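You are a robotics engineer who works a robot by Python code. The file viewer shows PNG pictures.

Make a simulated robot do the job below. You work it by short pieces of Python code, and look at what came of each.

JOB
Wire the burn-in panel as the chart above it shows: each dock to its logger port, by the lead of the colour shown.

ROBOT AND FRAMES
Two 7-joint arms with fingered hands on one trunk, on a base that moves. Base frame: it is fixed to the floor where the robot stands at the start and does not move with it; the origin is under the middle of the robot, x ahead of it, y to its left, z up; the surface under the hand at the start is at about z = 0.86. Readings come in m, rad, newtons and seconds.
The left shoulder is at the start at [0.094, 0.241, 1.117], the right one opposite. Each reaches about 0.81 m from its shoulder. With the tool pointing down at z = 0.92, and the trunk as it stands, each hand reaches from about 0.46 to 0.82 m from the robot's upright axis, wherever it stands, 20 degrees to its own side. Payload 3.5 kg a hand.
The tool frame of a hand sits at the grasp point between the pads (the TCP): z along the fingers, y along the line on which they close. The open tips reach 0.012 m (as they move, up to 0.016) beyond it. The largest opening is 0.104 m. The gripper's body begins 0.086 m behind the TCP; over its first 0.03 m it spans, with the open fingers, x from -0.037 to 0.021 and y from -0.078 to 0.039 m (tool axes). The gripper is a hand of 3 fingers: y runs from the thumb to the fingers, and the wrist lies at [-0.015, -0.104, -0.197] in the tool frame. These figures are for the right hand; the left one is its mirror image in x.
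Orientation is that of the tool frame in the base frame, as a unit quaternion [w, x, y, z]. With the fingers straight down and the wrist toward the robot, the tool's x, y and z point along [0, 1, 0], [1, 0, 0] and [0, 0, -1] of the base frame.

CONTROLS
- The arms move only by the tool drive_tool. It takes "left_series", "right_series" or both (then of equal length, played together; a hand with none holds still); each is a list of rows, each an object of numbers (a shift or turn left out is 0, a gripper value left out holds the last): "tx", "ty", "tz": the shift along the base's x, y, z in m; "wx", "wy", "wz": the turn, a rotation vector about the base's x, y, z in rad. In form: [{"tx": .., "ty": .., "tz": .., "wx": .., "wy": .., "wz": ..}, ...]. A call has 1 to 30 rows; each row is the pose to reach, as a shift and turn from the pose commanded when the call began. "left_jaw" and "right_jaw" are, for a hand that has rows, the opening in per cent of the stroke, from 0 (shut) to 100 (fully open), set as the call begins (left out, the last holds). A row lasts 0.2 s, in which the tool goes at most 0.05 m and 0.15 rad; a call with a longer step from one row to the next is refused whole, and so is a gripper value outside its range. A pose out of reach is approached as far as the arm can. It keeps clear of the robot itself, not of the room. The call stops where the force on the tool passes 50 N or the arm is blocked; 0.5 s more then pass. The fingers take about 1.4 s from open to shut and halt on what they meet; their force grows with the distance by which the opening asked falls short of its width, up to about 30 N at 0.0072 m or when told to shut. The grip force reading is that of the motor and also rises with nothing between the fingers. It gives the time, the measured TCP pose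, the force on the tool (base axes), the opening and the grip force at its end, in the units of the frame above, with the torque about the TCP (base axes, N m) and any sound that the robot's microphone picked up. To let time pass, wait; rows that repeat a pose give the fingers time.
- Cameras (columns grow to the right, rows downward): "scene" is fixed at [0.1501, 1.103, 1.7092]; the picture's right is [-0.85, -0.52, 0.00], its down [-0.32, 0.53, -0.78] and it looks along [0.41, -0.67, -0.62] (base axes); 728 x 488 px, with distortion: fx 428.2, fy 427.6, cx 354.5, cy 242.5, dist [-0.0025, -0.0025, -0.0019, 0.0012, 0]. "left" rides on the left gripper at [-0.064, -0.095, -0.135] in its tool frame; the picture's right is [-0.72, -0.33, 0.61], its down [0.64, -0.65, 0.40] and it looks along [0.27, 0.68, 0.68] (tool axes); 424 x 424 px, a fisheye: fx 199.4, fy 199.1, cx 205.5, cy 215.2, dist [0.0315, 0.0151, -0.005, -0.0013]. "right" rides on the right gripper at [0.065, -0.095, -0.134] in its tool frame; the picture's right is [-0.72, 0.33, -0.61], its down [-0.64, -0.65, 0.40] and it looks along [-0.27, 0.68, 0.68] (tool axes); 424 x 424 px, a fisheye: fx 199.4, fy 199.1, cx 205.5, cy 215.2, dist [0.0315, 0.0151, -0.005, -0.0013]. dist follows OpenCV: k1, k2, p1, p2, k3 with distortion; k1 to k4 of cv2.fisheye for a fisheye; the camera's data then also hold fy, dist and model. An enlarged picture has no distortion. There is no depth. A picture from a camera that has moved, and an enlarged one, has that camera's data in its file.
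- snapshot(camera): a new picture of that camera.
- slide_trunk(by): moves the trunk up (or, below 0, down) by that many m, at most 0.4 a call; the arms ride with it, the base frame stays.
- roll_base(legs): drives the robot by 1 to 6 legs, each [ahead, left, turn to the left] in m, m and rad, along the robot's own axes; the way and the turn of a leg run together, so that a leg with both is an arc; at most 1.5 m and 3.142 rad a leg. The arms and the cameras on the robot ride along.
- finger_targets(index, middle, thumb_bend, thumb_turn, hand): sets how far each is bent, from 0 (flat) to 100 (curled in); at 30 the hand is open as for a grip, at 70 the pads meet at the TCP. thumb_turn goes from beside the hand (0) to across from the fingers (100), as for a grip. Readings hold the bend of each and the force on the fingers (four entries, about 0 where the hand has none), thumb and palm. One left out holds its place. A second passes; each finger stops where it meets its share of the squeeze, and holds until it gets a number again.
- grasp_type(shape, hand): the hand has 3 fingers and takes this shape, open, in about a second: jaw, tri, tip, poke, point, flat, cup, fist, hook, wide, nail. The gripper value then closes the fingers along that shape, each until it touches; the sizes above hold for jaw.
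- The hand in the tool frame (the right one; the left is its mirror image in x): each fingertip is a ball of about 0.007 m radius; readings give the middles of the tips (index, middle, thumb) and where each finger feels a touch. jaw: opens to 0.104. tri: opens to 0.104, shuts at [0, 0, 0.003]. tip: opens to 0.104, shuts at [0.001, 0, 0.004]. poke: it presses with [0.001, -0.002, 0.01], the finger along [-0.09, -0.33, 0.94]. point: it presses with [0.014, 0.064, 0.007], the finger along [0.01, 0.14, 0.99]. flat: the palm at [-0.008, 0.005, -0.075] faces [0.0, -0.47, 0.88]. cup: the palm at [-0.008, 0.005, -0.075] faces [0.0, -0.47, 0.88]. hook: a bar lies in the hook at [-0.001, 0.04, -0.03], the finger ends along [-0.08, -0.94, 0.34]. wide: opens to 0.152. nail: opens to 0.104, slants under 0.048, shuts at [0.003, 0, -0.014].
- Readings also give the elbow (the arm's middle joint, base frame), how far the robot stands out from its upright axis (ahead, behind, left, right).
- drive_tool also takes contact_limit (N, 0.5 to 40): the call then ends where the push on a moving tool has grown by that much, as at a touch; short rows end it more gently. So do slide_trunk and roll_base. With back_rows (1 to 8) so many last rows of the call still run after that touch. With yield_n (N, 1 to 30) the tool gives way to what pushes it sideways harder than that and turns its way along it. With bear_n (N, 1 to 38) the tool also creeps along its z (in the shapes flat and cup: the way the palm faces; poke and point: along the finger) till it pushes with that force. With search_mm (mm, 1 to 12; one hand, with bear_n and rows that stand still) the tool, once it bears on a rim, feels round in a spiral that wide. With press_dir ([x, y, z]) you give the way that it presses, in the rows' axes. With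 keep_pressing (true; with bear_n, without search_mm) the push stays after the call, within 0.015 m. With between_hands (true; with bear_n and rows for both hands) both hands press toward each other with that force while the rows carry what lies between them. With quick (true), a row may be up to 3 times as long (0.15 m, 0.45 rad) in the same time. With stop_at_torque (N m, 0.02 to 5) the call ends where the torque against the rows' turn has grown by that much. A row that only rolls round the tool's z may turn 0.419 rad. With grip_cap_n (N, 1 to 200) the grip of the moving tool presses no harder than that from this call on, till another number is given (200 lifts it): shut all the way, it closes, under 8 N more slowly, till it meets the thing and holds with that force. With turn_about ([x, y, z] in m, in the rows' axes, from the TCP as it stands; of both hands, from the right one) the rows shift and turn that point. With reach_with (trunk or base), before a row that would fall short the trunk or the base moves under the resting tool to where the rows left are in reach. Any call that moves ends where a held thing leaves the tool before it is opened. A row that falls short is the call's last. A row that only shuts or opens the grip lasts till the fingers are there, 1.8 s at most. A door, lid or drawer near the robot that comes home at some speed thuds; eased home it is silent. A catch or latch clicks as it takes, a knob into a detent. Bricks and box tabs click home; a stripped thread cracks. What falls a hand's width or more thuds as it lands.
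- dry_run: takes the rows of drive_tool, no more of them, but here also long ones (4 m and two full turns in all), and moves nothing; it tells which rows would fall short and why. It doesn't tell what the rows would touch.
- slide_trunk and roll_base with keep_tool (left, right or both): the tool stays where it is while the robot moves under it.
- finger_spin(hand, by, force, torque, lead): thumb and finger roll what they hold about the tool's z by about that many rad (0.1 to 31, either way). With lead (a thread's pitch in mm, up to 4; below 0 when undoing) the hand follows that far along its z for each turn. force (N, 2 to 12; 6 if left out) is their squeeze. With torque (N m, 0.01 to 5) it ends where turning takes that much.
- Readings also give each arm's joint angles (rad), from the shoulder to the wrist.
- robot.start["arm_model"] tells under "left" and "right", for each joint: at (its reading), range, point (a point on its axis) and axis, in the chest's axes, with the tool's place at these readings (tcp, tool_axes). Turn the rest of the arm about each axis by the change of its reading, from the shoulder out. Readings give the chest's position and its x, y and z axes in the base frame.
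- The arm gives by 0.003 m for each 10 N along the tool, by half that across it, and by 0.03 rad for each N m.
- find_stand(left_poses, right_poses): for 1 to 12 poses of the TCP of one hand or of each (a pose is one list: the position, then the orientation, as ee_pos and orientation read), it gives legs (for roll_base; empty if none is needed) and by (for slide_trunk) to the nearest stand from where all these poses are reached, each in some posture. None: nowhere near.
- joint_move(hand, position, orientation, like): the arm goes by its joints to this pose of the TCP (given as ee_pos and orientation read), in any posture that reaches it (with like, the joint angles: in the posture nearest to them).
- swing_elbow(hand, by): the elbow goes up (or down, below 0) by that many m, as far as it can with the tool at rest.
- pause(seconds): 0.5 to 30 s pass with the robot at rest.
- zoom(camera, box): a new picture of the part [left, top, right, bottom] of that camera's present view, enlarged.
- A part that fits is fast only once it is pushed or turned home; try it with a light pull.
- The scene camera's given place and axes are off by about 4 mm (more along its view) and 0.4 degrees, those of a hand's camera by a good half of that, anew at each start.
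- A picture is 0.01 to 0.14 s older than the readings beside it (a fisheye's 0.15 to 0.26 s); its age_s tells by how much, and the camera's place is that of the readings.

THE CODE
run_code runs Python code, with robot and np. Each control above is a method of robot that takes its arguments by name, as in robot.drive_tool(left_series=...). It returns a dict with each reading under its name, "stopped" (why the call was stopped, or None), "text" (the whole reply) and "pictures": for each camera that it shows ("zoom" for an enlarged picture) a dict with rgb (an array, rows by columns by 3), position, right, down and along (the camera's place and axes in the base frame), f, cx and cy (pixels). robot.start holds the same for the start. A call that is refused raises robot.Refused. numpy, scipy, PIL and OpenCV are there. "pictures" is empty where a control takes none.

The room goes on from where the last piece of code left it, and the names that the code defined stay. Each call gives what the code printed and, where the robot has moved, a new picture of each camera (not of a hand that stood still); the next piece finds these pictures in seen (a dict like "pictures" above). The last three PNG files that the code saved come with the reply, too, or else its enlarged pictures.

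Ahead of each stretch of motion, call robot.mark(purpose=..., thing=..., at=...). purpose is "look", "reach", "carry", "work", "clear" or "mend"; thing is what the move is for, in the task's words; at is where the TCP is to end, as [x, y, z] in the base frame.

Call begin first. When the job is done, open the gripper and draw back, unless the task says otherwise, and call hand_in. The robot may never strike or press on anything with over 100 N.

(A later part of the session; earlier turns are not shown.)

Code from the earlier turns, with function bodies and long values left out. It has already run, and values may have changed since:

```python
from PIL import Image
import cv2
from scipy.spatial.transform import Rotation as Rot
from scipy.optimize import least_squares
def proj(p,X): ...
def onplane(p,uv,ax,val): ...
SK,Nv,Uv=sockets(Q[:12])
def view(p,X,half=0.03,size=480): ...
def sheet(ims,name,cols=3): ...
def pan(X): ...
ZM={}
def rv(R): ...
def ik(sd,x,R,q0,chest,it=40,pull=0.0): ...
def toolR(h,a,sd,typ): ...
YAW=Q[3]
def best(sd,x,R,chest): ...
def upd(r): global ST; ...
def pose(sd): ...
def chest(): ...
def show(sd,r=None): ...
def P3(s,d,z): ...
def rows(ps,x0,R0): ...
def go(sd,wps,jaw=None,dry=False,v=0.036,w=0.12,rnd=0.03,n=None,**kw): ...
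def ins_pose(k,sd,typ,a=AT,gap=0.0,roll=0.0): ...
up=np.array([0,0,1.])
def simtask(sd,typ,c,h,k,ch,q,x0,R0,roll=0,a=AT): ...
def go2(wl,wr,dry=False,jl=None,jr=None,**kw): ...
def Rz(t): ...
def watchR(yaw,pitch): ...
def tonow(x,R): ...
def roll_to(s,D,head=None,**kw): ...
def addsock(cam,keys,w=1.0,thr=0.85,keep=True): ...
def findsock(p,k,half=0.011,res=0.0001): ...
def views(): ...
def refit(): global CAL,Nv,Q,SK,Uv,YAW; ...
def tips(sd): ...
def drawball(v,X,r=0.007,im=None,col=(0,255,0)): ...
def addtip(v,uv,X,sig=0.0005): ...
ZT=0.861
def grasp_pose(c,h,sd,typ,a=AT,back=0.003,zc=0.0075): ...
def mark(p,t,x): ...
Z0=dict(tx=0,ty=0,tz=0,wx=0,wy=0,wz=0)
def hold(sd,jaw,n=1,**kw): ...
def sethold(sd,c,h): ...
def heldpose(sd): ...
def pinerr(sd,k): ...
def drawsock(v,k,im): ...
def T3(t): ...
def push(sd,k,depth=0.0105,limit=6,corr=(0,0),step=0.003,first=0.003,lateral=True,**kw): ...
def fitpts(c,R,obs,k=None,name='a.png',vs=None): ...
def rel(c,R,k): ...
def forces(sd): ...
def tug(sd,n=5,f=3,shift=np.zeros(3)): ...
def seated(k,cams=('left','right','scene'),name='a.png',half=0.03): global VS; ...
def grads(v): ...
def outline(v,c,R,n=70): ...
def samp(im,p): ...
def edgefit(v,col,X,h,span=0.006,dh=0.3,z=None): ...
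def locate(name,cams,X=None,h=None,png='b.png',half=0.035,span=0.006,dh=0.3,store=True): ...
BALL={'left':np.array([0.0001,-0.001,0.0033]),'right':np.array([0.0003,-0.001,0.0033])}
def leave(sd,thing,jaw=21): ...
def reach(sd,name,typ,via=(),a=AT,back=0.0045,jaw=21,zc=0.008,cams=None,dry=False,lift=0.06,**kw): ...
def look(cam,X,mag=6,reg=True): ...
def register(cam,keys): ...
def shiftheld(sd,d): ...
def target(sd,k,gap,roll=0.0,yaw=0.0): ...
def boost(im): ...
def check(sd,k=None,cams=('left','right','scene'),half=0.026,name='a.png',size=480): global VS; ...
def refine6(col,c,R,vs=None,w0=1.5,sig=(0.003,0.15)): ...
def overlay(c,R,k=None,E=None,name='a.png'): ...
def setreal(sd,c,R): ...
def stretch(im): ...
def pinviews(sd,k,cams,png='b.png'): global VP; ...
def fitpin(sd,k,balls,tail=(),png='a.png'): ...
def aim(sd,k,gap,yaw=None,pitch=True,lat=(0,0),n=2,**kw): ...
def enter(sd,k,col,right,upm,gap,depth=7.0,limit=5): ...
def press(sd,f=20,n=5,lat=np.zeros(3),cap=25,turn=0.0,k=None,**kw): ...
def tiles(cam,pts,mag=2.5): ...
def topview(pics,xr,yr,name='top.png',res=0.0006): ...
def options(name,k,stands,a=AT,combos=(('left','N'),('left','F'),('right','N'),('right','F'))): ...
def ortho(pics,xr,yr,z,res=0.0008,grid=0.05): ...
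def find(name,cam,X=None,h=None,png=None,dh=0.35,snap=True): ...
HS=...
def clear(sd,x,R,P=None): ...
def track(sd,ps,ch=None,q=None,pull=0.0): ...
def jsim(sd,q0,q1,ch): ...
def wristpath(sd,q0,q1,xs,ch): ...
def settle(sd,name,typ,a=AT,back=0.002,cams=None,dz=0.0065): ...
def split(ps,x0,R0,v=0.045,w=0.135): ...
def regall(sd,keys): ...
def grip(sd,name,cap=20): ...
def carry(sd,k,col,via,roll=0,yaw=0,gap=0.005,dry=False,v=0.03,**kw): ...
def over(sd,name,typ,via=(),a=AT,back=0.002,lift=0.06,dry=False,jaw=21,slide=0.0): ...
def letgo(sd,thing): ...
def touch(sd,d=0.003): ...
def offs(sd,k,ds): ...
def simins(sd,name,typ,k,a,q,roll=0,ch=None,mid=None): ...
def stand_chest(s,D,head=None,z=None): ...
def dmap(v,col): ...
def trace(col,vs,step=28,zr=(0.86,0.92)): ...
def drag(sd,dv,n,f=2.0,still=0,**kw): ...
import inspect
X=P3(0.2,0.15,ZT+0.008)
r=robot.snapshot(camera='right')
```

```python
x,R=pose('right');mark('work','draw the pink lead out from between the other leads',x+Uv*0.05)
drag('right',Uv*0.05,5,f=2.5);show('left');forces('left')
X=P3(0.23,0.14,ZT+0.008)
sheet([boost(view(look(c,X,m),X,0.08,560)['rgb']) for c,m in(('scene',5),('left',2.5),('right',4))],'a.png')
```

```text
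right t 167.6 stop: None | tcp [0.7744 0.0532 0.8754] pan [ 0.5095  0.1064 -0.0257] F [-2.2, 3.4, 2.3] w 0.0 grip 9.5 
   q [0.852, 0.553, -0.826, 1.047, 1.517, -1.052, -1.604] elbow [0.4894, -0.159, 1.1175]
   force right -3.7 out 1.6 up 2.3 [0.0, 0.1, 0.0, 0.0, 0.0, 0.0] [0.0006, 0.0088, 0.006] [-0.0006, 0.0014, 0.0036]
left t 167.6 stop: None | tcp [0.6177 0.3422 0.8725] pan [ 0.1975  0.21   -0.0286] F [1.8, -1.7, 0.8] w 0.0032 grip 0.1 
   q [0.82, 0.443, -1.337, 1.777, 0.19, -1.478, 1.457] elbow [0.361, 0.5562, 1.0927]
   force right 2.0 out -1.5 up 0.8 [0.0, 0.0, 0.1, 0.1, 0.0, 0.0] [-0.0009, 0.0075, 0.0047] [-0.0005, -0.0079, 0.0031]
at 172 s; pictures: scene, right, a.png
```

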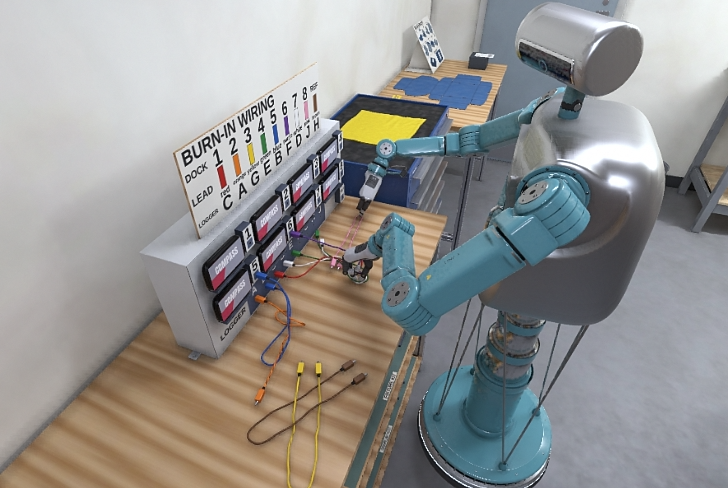

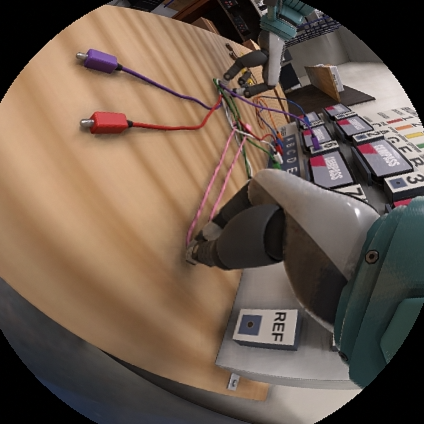

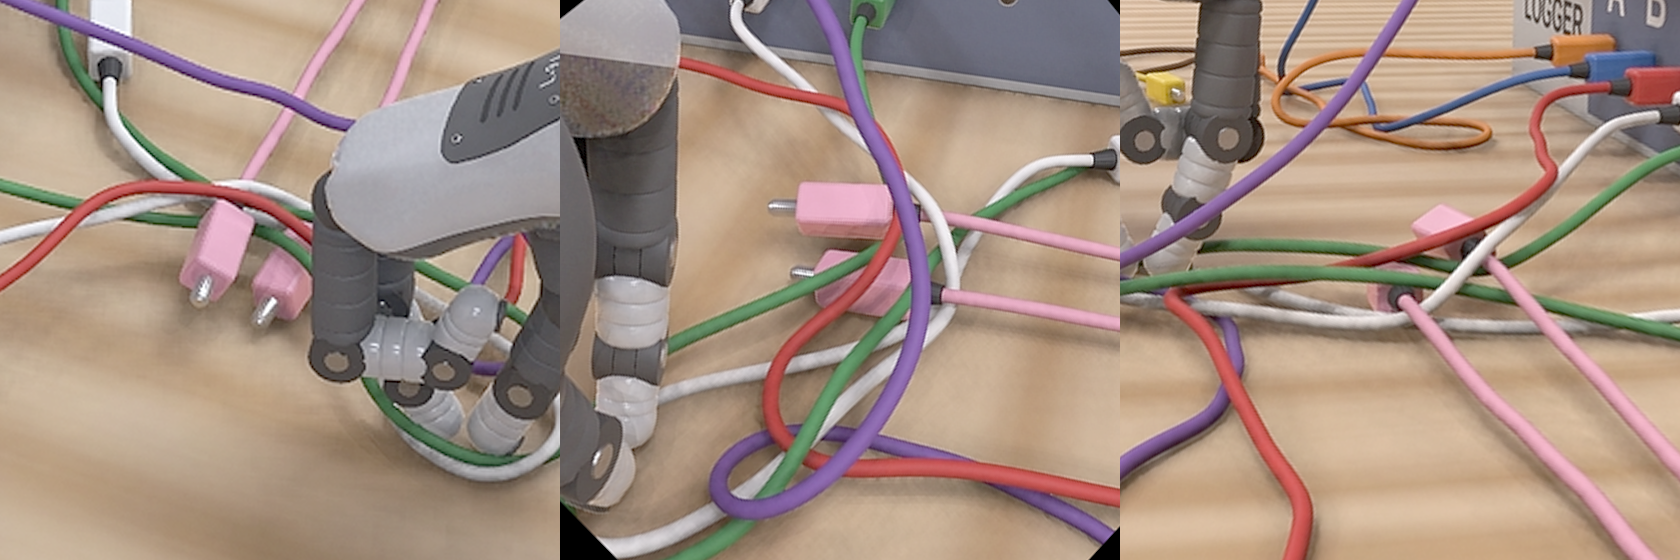

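```python
drag('right',Uv*0.05,5,f=2.5);show('left');forces('left')
X=P3(0.26,0.14,ZT+0.008)
sheet([boost(view(look(c,X,m),X,0.09,560)['rgb']) for c,m in(('scene',5),('left',2.5),('right',4))],'a.png')
```

```text
right t 175.0 stop: None | tcp [0.7841 0.0009 0.873 ] pan [ 0.5627  0.106  -0.0281] F [0.0, 0.1, 0.9] w 0.0 grip 9.4 
   q [0.857, 0.599, -0.771, 0.951, 1.578, -1.115, -1.745] elbow [0.4888, -0.1703, 1.1231]
   force right -0.1 out -0.0 up 0.9 [0.1, 0.1, 0.0, 0.0, 0.0, 0.0] [0.0006, 0.0099, 0.0058] [-0.0006, 0.0031, 0.0013]
left t 175.0 stop: None | tcp [0.6174 0.3416 0.8725] pan [ 0.1981  0.2104 -0.0286] F [0.3, -0.5, 1.2] w 0.0032 grip 0.1 
   q [0.82, 0.445, -1.337, 1.778, 0.188, -1.48, 1.457] elbow [0.361, 0.5562, 1.0927]
   force right 0.5 out -0.2 up 1.2 [1.2, 0.1, 0.0, 0.1, 0.8, 0.0] [-0.0003, 0.007, 0.004] [0.0021, -0.0125, 0.0033]
at 176 s; pictures: scene, right, a.png
```

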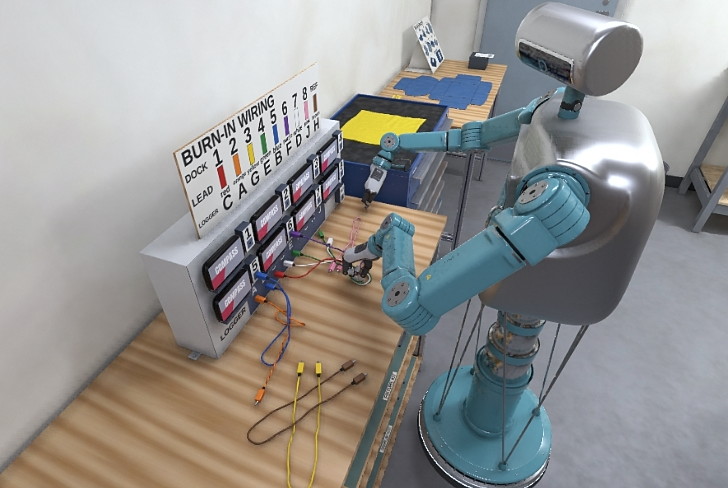

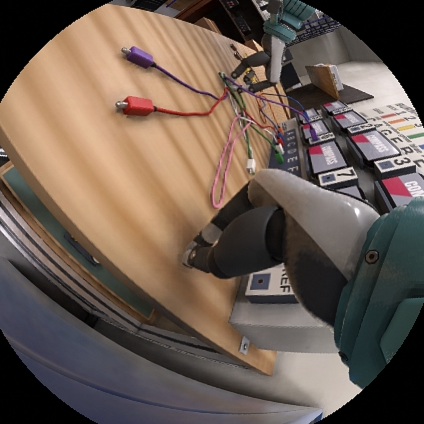

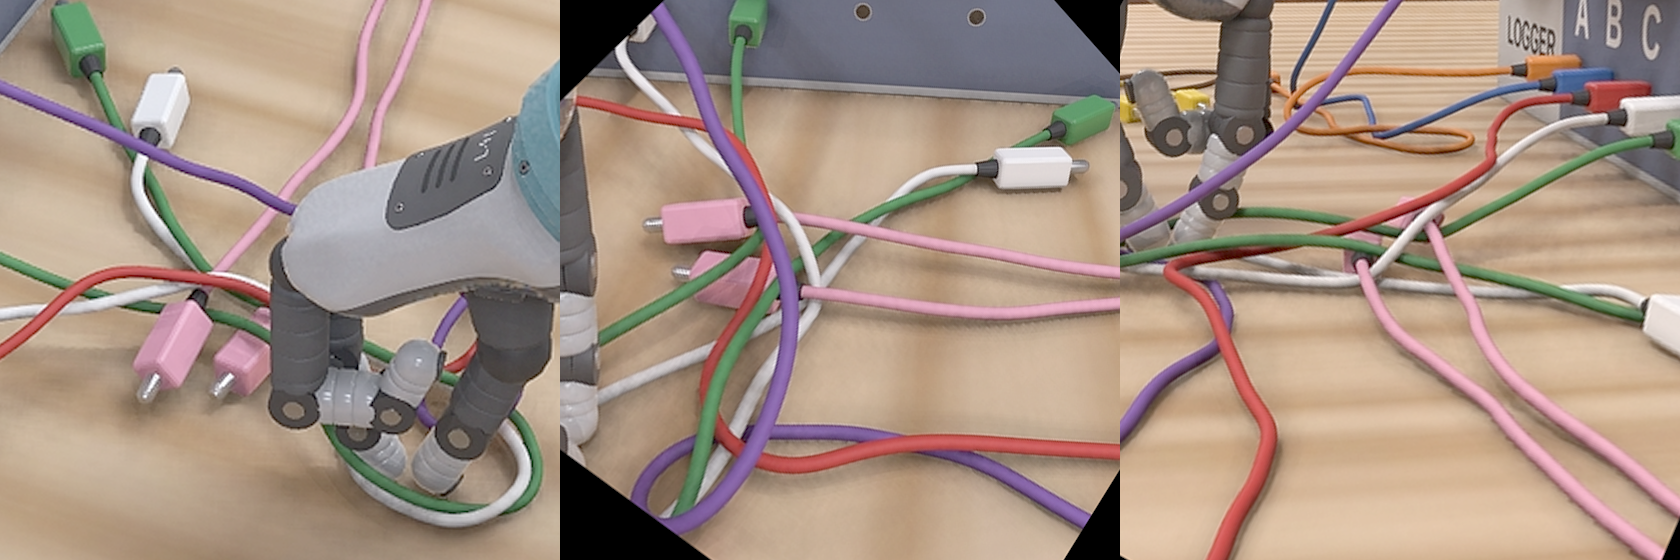

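```python
X=P3(0.29,0.135,ZT+0.008)
VL=view(look('left',X,2.2),X,0.09,800);VR=view(look('right',X,3),X,0.075,800);VSn=view(look('scene',X,5),X,0.1,800)
def grid(v):
    im=boost(v['rgb']).copy()
    for g in range(0,800,100):
        cv2.putText(im,str(g),(g+2,12),0,0.4,(0,0,0),1);cv2.putText(im,str(g),(2,g+12),0,0.4,(0,0,0),1)
    return im
sheet([grid(VL),grid(VR)],'a.png');sheet([grid(VSn)],'b.png')
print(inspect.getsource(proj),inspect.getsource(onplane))
```

```text
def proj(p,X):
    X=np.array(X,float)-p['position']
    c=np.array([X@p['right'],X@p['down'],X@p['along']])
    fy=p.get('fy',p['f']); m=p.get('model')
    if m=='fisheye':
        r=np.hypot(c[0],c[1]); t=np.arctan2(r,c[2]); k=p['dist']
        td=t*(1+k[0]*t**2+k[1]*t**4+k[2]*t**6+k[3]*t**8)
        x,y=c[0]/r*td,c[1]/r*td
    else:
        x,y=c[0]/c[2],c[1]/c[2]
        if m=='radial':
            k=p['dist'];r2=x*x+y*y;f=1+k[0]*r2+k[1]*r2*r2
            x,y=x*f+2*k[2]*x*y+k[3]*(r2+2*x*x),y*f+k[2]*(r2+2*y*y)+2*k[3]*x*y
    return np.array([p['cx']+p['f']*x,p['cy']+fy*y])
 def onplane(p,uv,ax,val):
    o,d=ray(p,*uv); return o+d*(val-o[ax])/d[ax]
at 176 s; pictures: a.png, b.png
```

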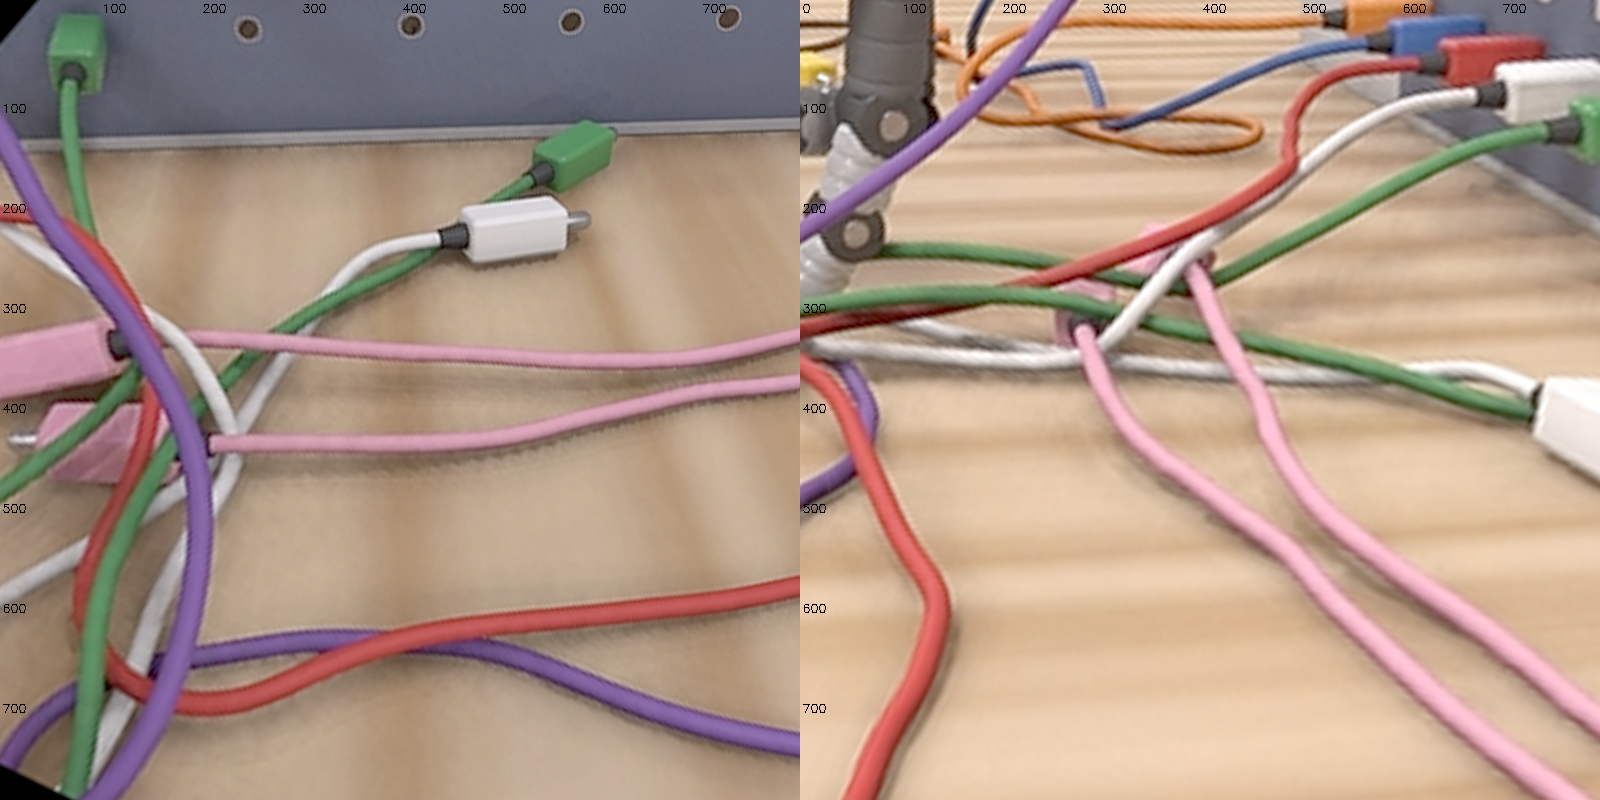

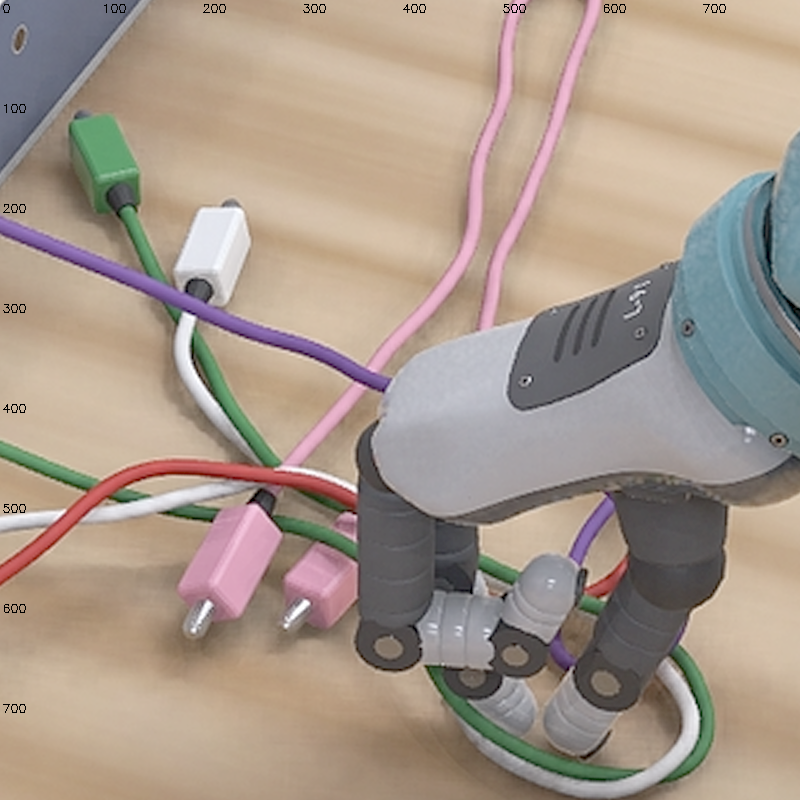

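```python
def curve3(va,pa,vb,pb):
    pb=np.array(pb,float);t=np.linspace(0,len(pb)-1,600);B=np.stack([np.interp(t,np.arange(len(pb)),pb[:,k]) for k in(0,1)],1);out=[]
    for uv in pa:
        zs=np.arange(ZT-0.005,ZT+0.06,0.0003);Ps=[onplane(va,uv,2,z) for z in zs]
        ds=[np.linalg.norm(B-proj(vb,P),axis=1).min() for P in Ps];i=int(np.argmin(ds));p=pan(Ps[i]);out.append(Ps[i])
        print('  ',uv,'s %.3f d %.3f h %.1f mm  (%.1f px)'%(p[0],p[1],(Ps[i][2]-ZT)*1e3,ds[i]))
    return np.array(out)
print('pink1');C1=curve3(VL,[(200,338),(260,342),(320,347),(400,353),(480,357),(560,360),(660,360),(760,343)],VR,[(390,262),(405,290),(425,345),(455,390),(468,430),(490,475),(525,520),(580,565),(650,615),(720,662),(795,718)])
print('pink2');C2=curve3(VL,[(220,442),(280,443),(340,443),(400,443),(480,440),(560,422),(660,397),(760,383)],VR,[(283,328),(298,370),(320,420),(355,460),(420,505),(480,548),(530,600),(600,672),(680,745),(750,795)])
print('green2 leg');curve3(VL,[(90,670),(105,590),(130,520),(160,460),(230,378),(300,318),(400,270)],VR,[(0,300),(100,294),(200,292),(270,300),(350,322),(450,345),(550,372),(650,395),(730,410)]);
print('white D');curve3(VL,[(20,240),(60,265),(170,330),(200,365),(222,410),(228,470),(175,565),(150,630)],VR,[(680,97),(600,108),(530,150),(470,200),(400,248),(350,295),(310,345),(270,358),(200,356),(100,352),(10,348)]);
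print('red');curve3(VL,[(20,214),(90,240),(150,400),(125,480),(85,580),(140,690),(220,700)],VR,[(620,63),(540,68),(500,100),(490,165),(420,212),(330,252),(230,285),(100,315),(0,330)]);
```

```text
pink1
   (200, 338) s 0.247 d 0.127 h 22.0 mm  (0.3 px)
   (260, 342) s 0.260 d 0.128 h 20.5 mm  (0.6 px)
   (320, 347) s 0.273 d 0.129 h 19.0 mm  (0.3 px)
   (400, 353) s 0.290 d 0.129 h 16.9 mm  (0.2 px)
   (480, 357) s 0.309 d 0.128 h 13.9 mm  (0.6 px)
   (560, 360) s 0.327 d 0.130 h 13.9 mm  (0.6 px)
   (660, 360) s 0.349 d 0.132 h 14.2 mm  (0.6 px)
   (760, 343) s 0.368 d 0.138 h 22.3 mm  (0.2 px)
pink2
   (220, 442) s 0.252 d 0.151 h 13.0 mm  (3.3 px)
   (280, 443) s 0.264 d 0.152 h 13.0 mm  (0.5 px)
   (340, 443) s 0.276 d 0.153 h 12.7 mm  (0.4 px)
   (400, 443) s 0.289 d 0.153 h 12.1 mm  (0.4 px)
   (480, 440) s 0.305 d 0.153 h 12.4 mm  (0.5 px)
   (560, 422) s 0.321 d 0.157 h 19.9 mm  (0.5 px)
   (660, 397) s 0.338 d 0.161 h 29.2 mm  (0.1 px)
   (760, 383) s 0.356 d 0.163 h 33.7 mm  (0.3 px)
green2 leg
   (90, 670) s 0.236 d 0.207 h 17.2 mm  (0.7 px)
   (105, 590) s 0.236 d 0.191 h 17.2 mm  (0.6 px)
   (130, 520) s 0.238 d 0.175 h 17.5 mm  (0.6 px)
   (160, 460) s 0.241 d 0.160 h 16.9 mm  (0.5 px)
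   (230, 378) s 0.252 d 0.127 h 10.0 mm  (0.4 px)
   (300, 318) s 0.267 d 0.097 h 4.0 mm  (0.2 px)
   (400, 270) s 0.294 d 0.079 h 5.2 mm  (0.2 px)
white D
   (20, 240) s 0.203 d 0.098 h 30.1 mm  (0.7 px)
   (60, 265) s 0.214 d 0.106 h 28.0 mm  (0.2 px)
   (170, 330) s 0.240 d 0.127 h 23.8 mm  (0.9 px)
   (200, 365) s 0.247 d 0.134 h 19.9 mm  (0.2 px)
   (222, 410) s 0.251 d 0.142 h 13.6 mm  (0.4 px)
   (228, 470) s 0.253 d 0.153 h 7.0 mm  (0.5 px)
   (175, 565) s 0.244 d 0.177 h 6.4 mm  (0.7 px)
   (150, 630) s 0.242 d 0.192 h 7.0 mm  (0.5 px)
red
   (20, 214) s 0.205 d 0.097 h 36.7 mm  (0.1 px)
   (90, 240) s 0.222 d 0.107 h 35.2 mm  (0.6 px)
   (150, 400) s 0.238 d 0.148 h 22.3 mm  (0.3 px)
   (125, 480) s 0.235 d 0.165 h 16.9 mm  (0.2 px)
   (85, 580) s 0.230 d 0.184 h 11.8 mm  (0.2 px)
   (140, 690) s 0.243 d 0.208 h 12.7 mm  (0.2 px)
   (220, 700) s 0.256 d 0.211 h 13.9 mm  (21.5 px)
at 176 s; pictures: none, as the robot has not moved
```

```python
p1s=[(280,473),(340,410),(385,350),(430,305),(465,255),(478,170),(505,90),(510,15)]
p2s=[(430,420),(470,360),(488,320),(497,260),(540,170),(570,70),(595,5)]
for v in(VL,VR,VSn):print(pan(v['position']))
print('pink1');C1=curve3(VL,[(200,338),(260,342),(320,347),(400,353),(480,357),(560,360),(660,360),(760,343)],VSn,p1s)
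print('pink2');C2=curve3(VL,[(480,440),(560,422),(660,397),(760,383)],VSn,p2s)
print('pink1 r');curve3(VR,[(405,290),(425,345),(455,390),(468,430),(490,475),(525,520),(580,565),(650,615)],VSn,p1s)
print('pink2 r');curve3(VR,[(355,460),(420,505),(480,548),(530,600),(600,672)],VSn,p2s)
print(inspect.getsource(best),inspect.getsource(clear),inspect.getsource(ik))
```

```text
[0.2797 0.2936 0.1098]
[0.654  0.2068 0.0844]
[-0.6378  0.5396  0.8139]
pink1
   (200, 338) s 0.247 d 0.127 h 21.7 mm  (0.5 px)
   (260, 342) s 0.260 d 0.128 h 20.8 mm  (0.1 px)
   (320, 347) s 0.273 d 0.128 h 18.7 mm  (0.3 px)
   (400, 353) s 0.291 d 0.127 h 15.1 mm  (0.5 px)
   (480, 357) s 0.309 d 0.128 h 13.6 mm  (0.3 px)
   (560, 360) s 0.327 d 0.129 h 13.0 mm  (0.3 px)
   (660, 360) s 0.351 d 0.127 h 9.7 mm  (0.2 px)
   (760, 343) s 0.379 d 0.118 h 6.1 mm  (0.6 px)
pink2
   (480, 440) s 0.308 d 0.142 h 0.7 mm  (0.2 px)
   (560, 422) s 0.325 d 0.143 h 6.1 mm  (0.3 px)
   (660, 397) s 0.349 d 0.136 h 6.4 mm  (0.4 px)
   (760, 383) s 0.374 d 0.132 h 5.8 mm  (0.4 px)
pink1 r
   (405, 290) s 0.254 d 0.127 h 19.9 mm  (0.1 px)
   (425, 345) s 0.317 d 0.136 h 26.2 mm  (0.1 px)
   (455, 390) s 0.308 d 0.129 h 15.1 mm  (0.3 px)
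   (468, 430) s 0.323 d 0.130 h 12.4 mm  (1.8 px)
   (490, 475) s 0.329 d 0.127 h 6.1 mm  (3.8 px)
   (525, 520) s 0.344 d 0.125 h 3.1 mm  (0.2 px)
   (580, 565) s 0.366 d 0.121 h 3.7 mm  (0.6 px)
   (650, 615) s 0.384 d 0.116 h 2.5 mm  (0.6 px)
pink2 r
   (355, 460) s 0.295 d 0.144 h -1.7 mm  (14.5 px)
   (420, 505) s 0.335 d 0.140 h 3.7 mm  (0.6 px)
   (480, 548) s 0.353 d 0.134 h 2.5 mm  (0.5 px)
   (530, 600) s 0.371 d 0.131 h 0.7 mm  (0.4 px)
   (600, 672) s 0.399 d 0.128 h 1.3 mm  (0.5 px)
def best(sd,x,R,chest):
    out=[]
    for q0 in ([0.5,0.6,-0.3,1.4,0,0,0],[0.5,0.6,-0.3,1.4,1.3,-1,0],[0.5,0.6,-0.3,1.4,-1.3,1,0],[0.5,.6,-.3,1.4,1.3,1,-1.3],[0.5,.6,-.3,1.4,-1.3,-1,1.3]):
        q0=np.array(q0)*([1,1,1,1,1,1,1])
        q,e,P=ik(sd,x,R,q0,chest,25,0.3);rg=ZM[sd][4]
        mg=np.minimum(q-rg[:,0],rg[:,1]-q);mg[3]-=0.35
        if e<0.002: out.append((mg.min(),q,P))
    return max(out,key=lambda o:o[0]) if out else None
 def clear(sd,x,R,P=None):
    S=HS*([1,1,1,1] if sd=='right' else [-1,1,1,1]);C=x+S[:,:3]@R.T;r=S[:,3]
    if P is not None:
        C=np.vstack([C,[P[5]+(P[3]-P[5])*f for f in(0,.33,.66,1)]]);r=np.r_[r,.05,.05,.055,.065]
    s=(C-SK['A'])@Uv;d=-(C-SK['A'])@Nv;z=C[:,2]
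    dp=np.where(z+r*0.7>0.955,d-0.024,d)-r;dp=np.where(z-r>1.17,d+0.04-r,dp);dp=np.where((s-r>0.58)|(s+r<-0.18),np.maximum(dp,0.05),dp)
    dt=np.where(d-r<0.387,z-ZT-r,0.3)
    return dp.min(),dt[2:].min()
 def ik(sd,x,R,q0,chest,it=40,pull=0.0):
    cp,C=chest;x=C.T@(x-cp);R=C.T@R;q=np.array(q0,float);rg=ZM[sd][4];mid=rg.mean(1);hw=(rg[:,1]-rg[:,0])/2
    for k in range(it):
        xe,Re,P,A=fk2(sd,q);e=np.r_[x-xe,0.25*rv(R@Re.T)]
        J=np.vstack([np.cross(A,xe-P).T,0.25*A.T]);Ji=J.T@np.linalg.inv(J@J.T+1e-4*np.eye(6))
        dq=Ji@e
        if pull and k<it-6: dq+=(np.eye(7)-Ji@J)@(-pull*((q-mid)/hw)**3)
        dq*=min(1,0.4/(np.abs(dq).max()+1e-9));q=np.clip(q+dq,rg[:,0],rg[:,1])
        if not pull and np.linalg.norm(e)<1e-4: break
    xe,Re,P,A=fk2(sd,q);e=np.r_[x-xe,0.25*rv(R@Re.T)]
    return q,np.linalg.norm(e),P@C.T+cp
at 176 s; pictures: none, as the robot has not moved
```

```python
print(HS);print(BALL)
for sd in('left','right'):
    x,R=pose(sd);print(sd,[ (round(R[:,i]@Uv,2),round(-R[:,i]@Nv,2),round(R[2,i],2)) for i in range(3)],ZM[sd][4].round(2).tolist())
def sph(sd,x,R):
    S=HS*([1,1,1,1] if sd=='right' else [-1,1,1,1]);return x+S[:,:3]@R.T,S[:,3]
def gapLR(xl,Rl,xr,Rr):
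    A,ra=sph('left',xl,Rl);B,rb=sph('right',xr,Rr);D=np.linalg.norm(A[:,None]-B[None],axis=2)-ra[:,None]-rb[None];i=np.unravel_index(D.argmin(),D.shape);return round(D.min(),3),i
xl,Rl=pose('left');G=P3(0.277,0.153,ZT+0.0115)
for lean in(0,15,25):
  Rl2=Rot.from_rotvec(-Nv*np.radians(lean)).as_matrix()@Rl
  for a in(20,30,40):
    for yw in(0,15):
      Rg=toolR(YAW+np.radians(90+yw),np.radians(a),'right','F');xg=G-Rg@BALL['right'];b=best('right',xg,Rg,chest());bl=best('left',xl,Rl2,chest())
      print(lean,a,yw,gapLR(xl,Rl2,xg,Rg),None if b is None else (round(b[0],2),b[1].round(2)),None if bl is None else round(bl[0],2))
print(pan(xl+Rl2@np.array([0,0,-0.1])))
```

```text
[[ 0.     0.018  0.003  0.009]
 [ 0.    -0.02   0.003  0.009]
 [ 0.     0.04  -0.02   0.011]
 [-0.011  0.03  -0.022  0.011]
 [ 0.     0.035 -0.06   0.018]
 [ 0.    -0.035 -0.03   0.013]
 [ 0.    -0.05  -0.07   0.022]
 [-0.005 -0.02  -0.1    0.035]
 [-0.008 -0.05  -0.13   0.04 ]
 [-0.015 -0.104 -0.197  0.045]
 [ 0.069 -0.105 -0.144  0.014]
 [ 0.04  -0.1   -0.165  0.01 ]]
{'left': array([ 0.0001, -0.001 ,  0.0033]), 'right': array([ 0.0003, -0.001 ,  0.0033])}
left [(np.float64(-0.98), np.float64(0.18), np.float64(0.0)), (np.float64(-0.18), np.float64(-0.98), np.float64(-0.0)), (np.float64(-0.0), np.float64(0.0), np.float64(-1.0))] [[-1.15, 2.97], [-0.4, 2.57], [-2.57, 2.57], [0.03, 2.51], [-2.86, 2.86], [-2.01, 2.01], [-3.0, 3.0]]
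right [(np.float64(0.0), np.float64(0.95), np.float64(-0.31)), (np.float64(-1.0), np.float64(-0.0), np.float64(-0.0)), (np.float64(0.0), np.float64(-0.31), np.float64(-0.95))] [[-1.15, 2.97], [-0.4, 2.57], [-2.57, 2.57], [0.03, 2.51], [-2.86, 2.86], [-2.01, 2.01], [-3.0, 3.0]]
0 20 0 (np.float64(0.017), (np.int64(8), np.int64(10))) (np.float64(0.57), array([ 0.61,  0.17, -0.89,  1.46,  0.2 , -1.04,  1.03])) 0.39
0 20 15 (np.float64(0.02), (np.int64(10), np.int64(10))) (np.float64(0.63), array([ 0.7 ,  0.23, -0.93,  1.39,  0.51, -0.91,  0.71])) 0.39
0 30 0 (np.float64(0.02), (np.int64(10), np.int64(10))) (np.float64(0.62), array([ 0.55,  0.21, -0.82,  1.47,  0.32, -0.87,  0.99])) 0.39
0 30 15 (np.float64(0.036), (np.int64(10), np.int64(10))) (np.float64(0.66), array([ 0.66,  0.26, -0.88,  1.35,  0.73, -0.78,  0.59])) 0.39
0 40 0 (np.float64(0.03), (np.int64(10), np.int64(10))) (np.float64(0.64), array([ 0.5 ,  0.24, -0.76,  1.44,  0.49, -0.69,  0.9 ])) 0.39
0 40 15 (np.float64(0.057), (np.int64(10), np.int64(10))) (np.float64(0.67), array([ 0.63,  0.27, -0.82,  1.27,  1.01, -0.68,  0.39])) 0.39
15 20 0 (np.float64(0.02), (np.int64(10), np.int64(10))) (np.float64(0.57), array([ 0.61,  0.17, -0.89,  1.46,  0.2 , -1.04,  1.03])) 0.32
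15 20 15 (np.float64(0.036), (np.int64(10), np.int64(10))) (np.float64(0.63), array([ 0.7 ,  0.23, -0.93,  1.39,  0.51, -0.91,  0.71])) 0.32
15 30 0 (np.float64(0.037), (np.int64(10), np.int64(10))) (np.float64(0.62), array([ 0.55,  0.21, -0.82,  1.47,  0.32, -0.87,  0.99])) 0.32
15 30 15 (np.float64(0.062), (np.int64(10), np.int64(10))) (np.float64(0.66), array([ 0.66,  0.26, -0.88,  1.35,  0.73, -0.78,  0.59])) 0.32
15 40 0 (np.float64(0.059), (np.int64(10), np.int64(10))) (np.float64(0.64), array([ 0.5 ,  0.24, -0.76,  1.44,  0.49, -0.69,  0.9 ])) 0.32
15 40 15 (np.float64(0.071), (np.int64(0), np.int64(1))) (np.float64(0.67), array([ 0.63,  0.27, -0.82,  1.27,  1.01, -0.68,  0.39])) 0.32
25 20 0 (np.float64(0.037), (np.int64(10), np.int64(10))) (np.float64(0.57), array([ 0.61,  0.17, -0.89,  1.46,  0.2 , -1.04,  1.03])) 0.32
25 20 15 (np.float64(0.059), (np.int64(10), np.int64(10))) (np.float64(0.63), array([ 0.7 ,  0.23, -0.93,  1.39,  0.51, -0.91,  0.71])) 0.32
25 30 0 (np.float64(0.06), (np.int64(10), np.int64(10))) (np.float64(0.62), array([ 0.55,  0.21, -0.82,  1.47,  0.32, -0.87,  0.99])) 0.32
25 30 15 (np.float64(0.071), (np.int64(0), np.int64(1))) (np.float64(0.66), array([ 0.66,  0.26, -0.88,  1.35,  0.73, -0.78,  0.59])) 0.32
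25 40 0 (np.float64(0.066), (np.int64(0), np.int64(1))) (np.float64(0.64), array([ 0.5 ,  0.24, -0.76,  1.44,  0.49, -0.69,  0.9 ])) 0.32
25 40 15 (np.float64(0.071), (np.int64(0), np.int64(1))) (np.float64(0.67), array([ 0.63,  0.27, -0.82,  1.27,  1.01, -0.68,  0.39])) 0.32
[0.1559 0.2103 0.0621]
at 176 s; pictures: none, as the robot has not moved
```

```python
Rg=toolR(YAW+np.radians(97),np.radians(40),'right','F');G=P3(0.277,0.153,ZT+0.0105);xg=G-Rg@BALL['right']
x0,R0=pose('right');w=rv(Rg@R0.T)
W=[(P3(0.54,0.12,ZT+0.05),Rot.from_rotvec(w*0.15).as_matrix()@R0),(P3(0.33,0.153,ZT+0.06),Rg),(xg+up*0.018+Uv*0.006,Rg)]
ps=go('right',W,dry=True);track('right',ps);print(min(gapLR(xl,Rl,*p)[0] for p in ps))
mark('mend','pink lead, whose bend slipped off the finger',xg)
go('right',W,jaw=14)
sheet([boost(view(look(c,G,m),G,0.04,560)['rgb']) for c,m in(('scene',6),('left',4),('right',4))],'a.png')
```

```text
18 rows: every row is in reach
right fingertips at the last pose, as now bent (base frame): [[0.695, 0.272, 0.89], [0.7, 0.226, 0.929], [0.687, 0.268, 0.89]]
  track: err 0.0000 margin 0.70 (end 0.70) elbow z 1.045 panel 0.065 bench 0.029 [ 0.56  0.29 -0.78  1.43  0.73 -0.72  0.71]
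0.051
right t 180.0 stop: None | tcp [0.6909 0.2668 0.8919] pan [ 0.2846  0.1512 -0.0092] F [-0.5, 0.6, -0.7] w 0.0135 grip 0.1 
   q [0.56, 0.281, -0.756, 1.428, 0.731, -0.728, 0.689] elbow [0.436, -0.0911, 1.0439]
at 180 s; pictures: scene, right, a.png
```

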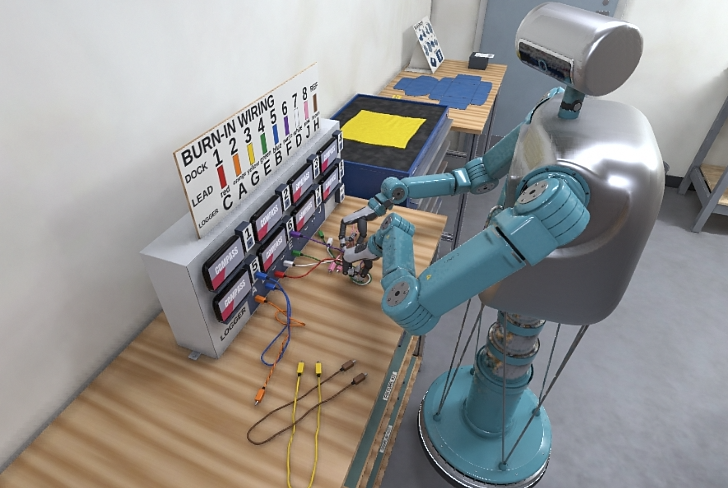

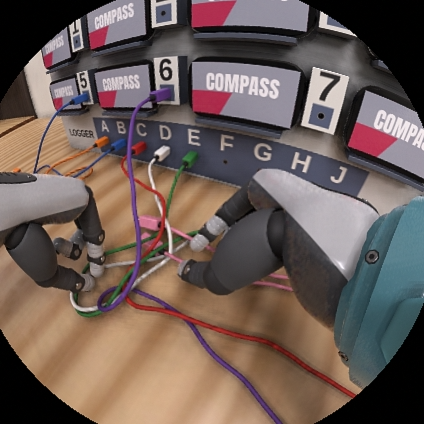

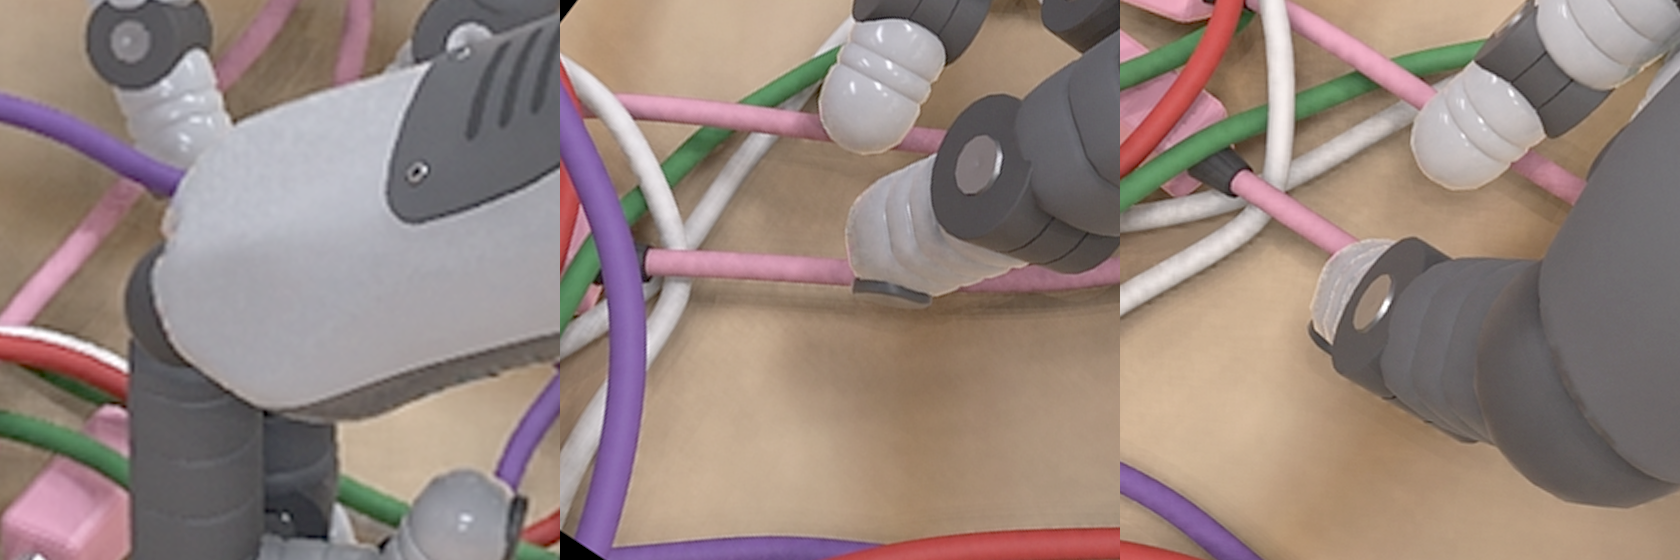

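```python
def tri(obs):
    s=least_squares(lambda X:np.concatenate([proj(v,X)-uv for v,uv in obs]),P3(0.25,0.15,ZT+0.01),x_scale=0.001);p=pan(s.x);print('  s %.4f d %.4f h %.1f'%(p[0],p[1],(s.x[2]-ZT)*1e3),s.fun.round(1));return s.x
V=[view(look(c,G,m),G,0.04,560) for c,m in(('left',4),('right',4))]
B=tri([(V[0],(88,262)),(V[1],(118,183))])
tri([(V[0],(88,262)),(V[1],(118,183)),(VR,(283,328))])
print('index');tri([(V[0],(312,108)),(V[1],(342,140))]);print([ (pan(t).round(4),round((t[2]-ZT)*1e3,1)) for t in tips('right')])
for v in V: print([proj(v,t).round() for t in tips('right')],pan(v['position']))
for h in(0.006,0.009,0.012):print(h,pan(onplane(V[0],(230,268),2,ZT+h)).round(4),pan(onplane(V[1],(215,243),2,ZT+h)).round(4))
```

```text
s 0.2501 d 0.1548 h 15.4 [-0.7 -0.8  0.4  1.1]
  s 0.2490 d 0.1521 h 12.2 [-4.3  2.6  7.3 -1.5 -4.2 -1.8]
index
  s 0.2807 d 0.1437 h 34.7 [-3.  -3.1  1.4  3.9]
[(array([ 0.28  ,  0.1375, -0.0123]), np.float64(27.8)), (array([0.3224, 0.1509, 0.0211]), np.float64(61.2)), (array([ 0.284 ,  0.1663, -0.0114]), np.float64(28.8))]
[array([303., 117.]), array([665., -33.]), array([333., 252.])] [0.2798 0.2937 0.1098]
[array([361., 143.]), array([661., 209.]), array([269., 303.])] [0.3341 0.2396 0.1357]
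0.006 [ 0.2694  0.1461 -0.0341] [ 0.2638  0.1505 -0.0341]
0.009 [ 0.2696  0.1491 -0.0311] [ 0.265   0.1521 -0.0311]
0.012 [ 0.2699  0.1522 -0.0281] [ 0.2662  0.1537 -0.0281]
at 180 s; pictures: 1347_zoom.png, 1349_zoom.png
```

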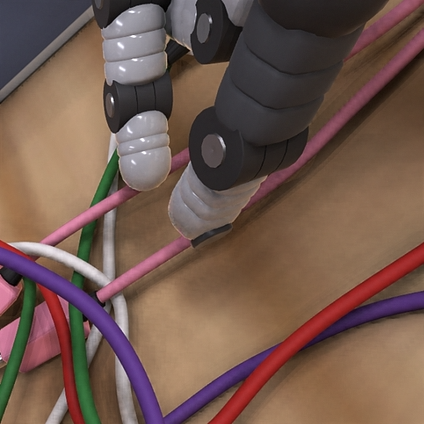

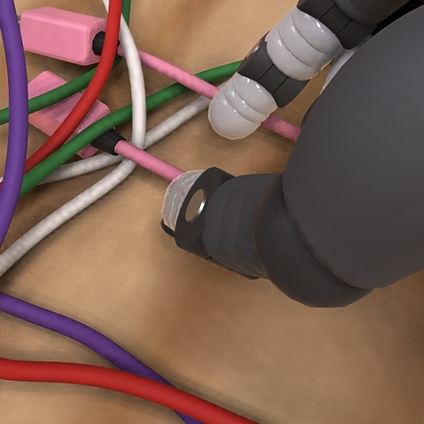

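```python
G=P3(0.273,0.1525,ZT+0.0095);xg=G-Rg@BALL['right'];x0,R0=pose('right')
ps=[(x0+(xg-x0)*np.array([f1,f1,f2]),Rg) for f1,f2 in((0.6,0.25),(0.9,0.5),(1,0.75),(1,1))]
upd(robot.drive_tool(right_series=rows(ps,x0,R0),contact_limit=3));show('right');print([(pan(t).round(4),round((t[2]-ZT)*1e3,1)) for t in tips('right')])
sheet([boost(view(look(c,G,m),G,0.04,560)['rgb']) for c,m in(('left',4),('right',4))],'a.png')
```

```text
right t 181.5 stop: None | tcp [0.6892 0.2774 0.8738] pan [ 0.2738  0.151  -0.0273] F [0.0, 0.4, -1.1] w 0.0135 grip 0.1 
   q [0.555, 0.244, -0.771, 1.353, 0.726, -0.674, 0.661] elbow [0.4334, -0.0813, 1.0418]
[(array([ 0.2693,  0.1373, -0.0304]), np.float64(9.7)), (array([0.3116, 0.1507, 0.003 ]), np.float64(43.1)), (array([ 0.2733,  0.1661, -0.0295]), np.float64(10.7))]
at 182 s; pictures: scene, right, a.png
```

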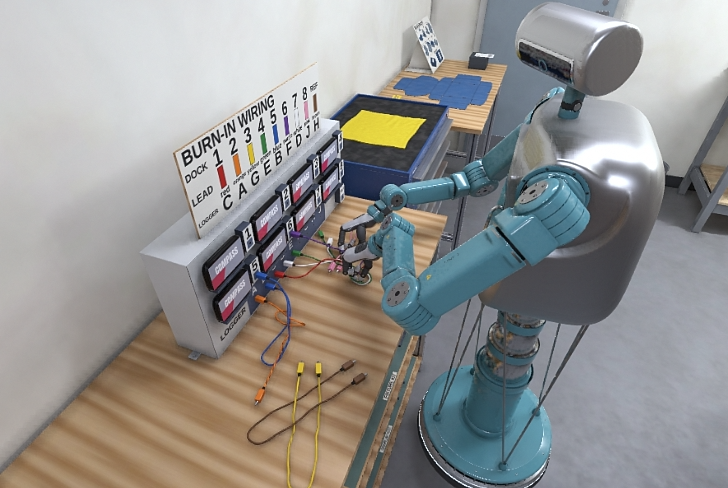

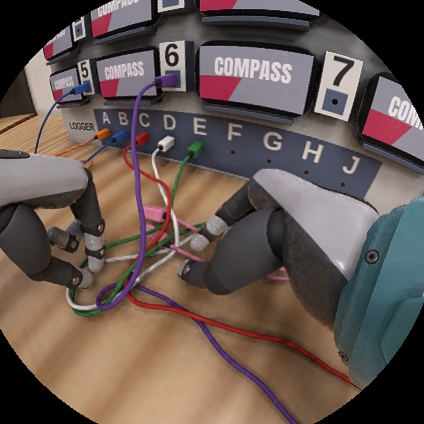

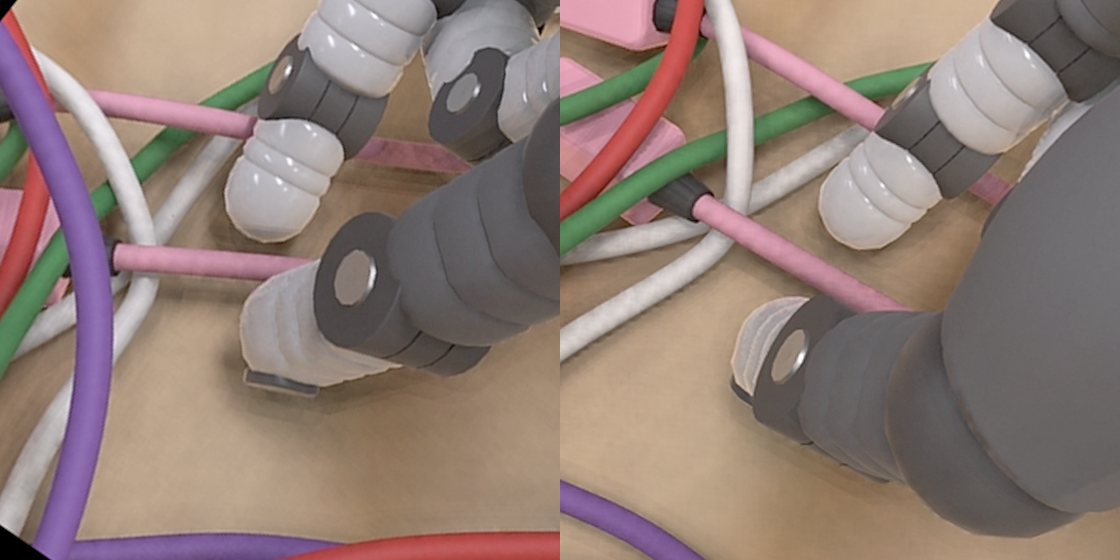

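```python
hold('right',0,grip_cap_n=18)
sheet([boost(view(look(c,G,m),G,0.04,560)['rgb']) for c,m in(('left',4),('right',4))],'a.png')
```

```text
right t 182.7 stop: None | tcp [0.6894 0.2775 0.8742] pan [ 0.2738  0.1508 -0.0269] F [0.0, -0.1, 0.1] w 0.0001 grip 9.2 
   q [0.555, 0.244, -0.771, 1.354, 0.724, -0.675, 0.661] elbow [0.4334, -0.0813, 1.0418]
   fingers [0.1, 0.0, 0.0, 0.1, 0.3, 0.0] [[0.0007, 0.006, 0.0045], [-0.0093, -0.0044, -0.0473], [-0.0004, -0.0099, 0.0038]]
at 183 s; pictures: scene, right, a.png
```

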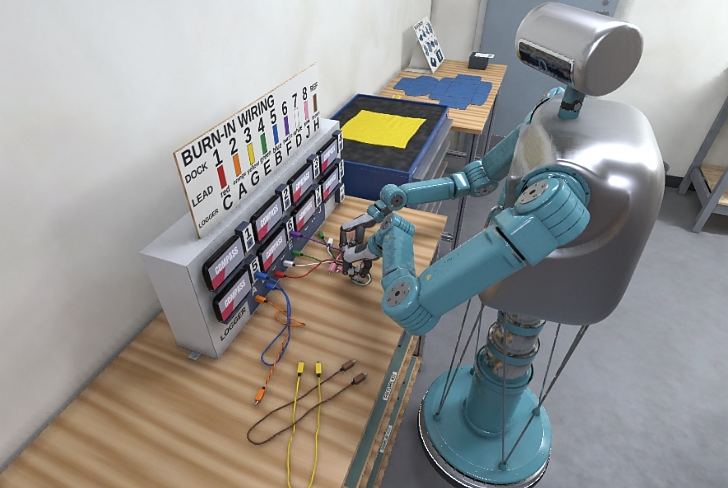

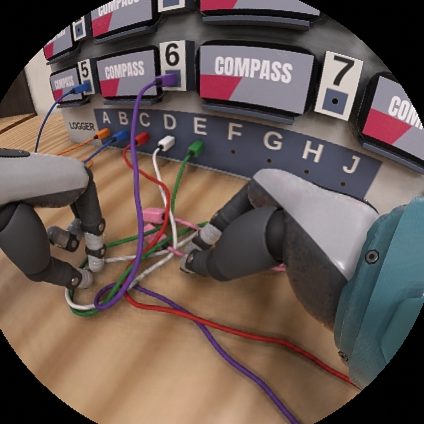

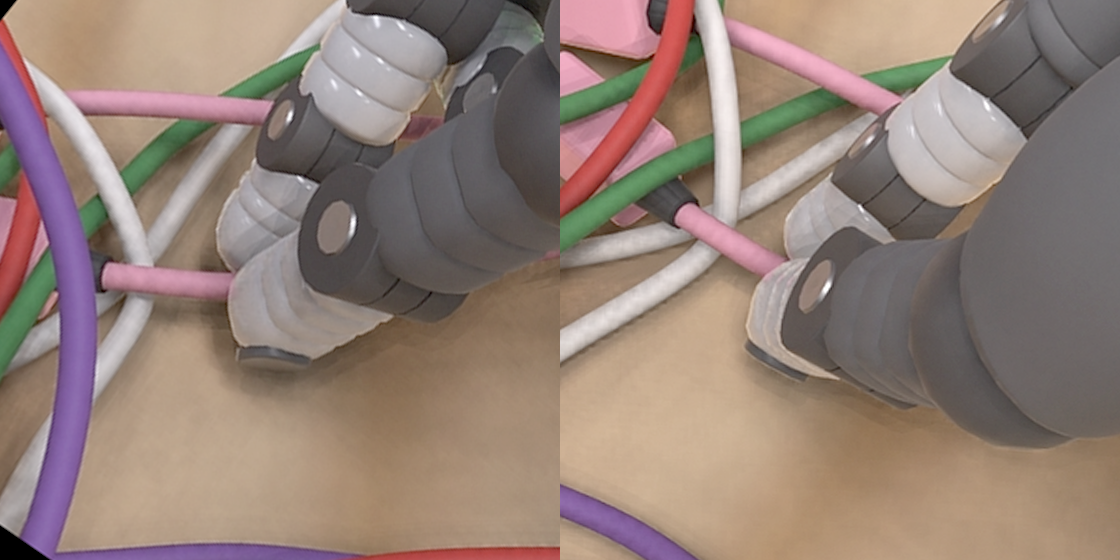

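```python
x0,R0=pose('right');dv=-Uv*0.0075
upd(robot.drive_tool(right_series=[Z0,T3(dv*0.5-up*0.0005),T3(dv-up*0.0015),T3(dv-up*0.0025)],right_jaw=12,contact_limit=2.5));show('right');print([(pan(t).round(4),round((t[2]-ZT)*1e3,1)) for t in tips('right')])
G=P3(0.265,0.1525,ZT+0.009)
V=[view(look(c,G,m),G,0.03,560) for c,m in(('left',5),('right',5))]
sheet([boost(v['rgb']) for v in V],'a.png')
for v in V: print([proj(v,t).round() for t in tips('right')])
```

```text
right t 185.7 stop: stopped in row 4 (right hand): the force on the tool changed by as much as was asked; the commanded pose now lies on the row's line, as far along as the tool got | tcp [0.6889 0.2828 0.8721] pan [ 0.2685  0.1503 -0.029 ] F [-0.8, -0.9, 0.6] w 0.0144 grip 0.1 
   q [0.557, 0.225, -0.773, 1.339, 0.709, -0.672, 0.667] elbow [0.4315, -0.0763, 1.0403]
[(array([ 0.2641,  0.1381, -0.0313]), np.float64(8.8)), (array([0.3047, 0.1494, 0.002 ]), np.float64(42.1)), (array([ 0.2682,  0.1643, -0.0313]), np.float64(8.8))]
[array([285., 191.]), array([702.,  39.]), array([299., 364.])]
[array([339., 186.]), array([701., 227.]), array([248., 375.])]
at 186 s; pictures: scene, right, a.png
```

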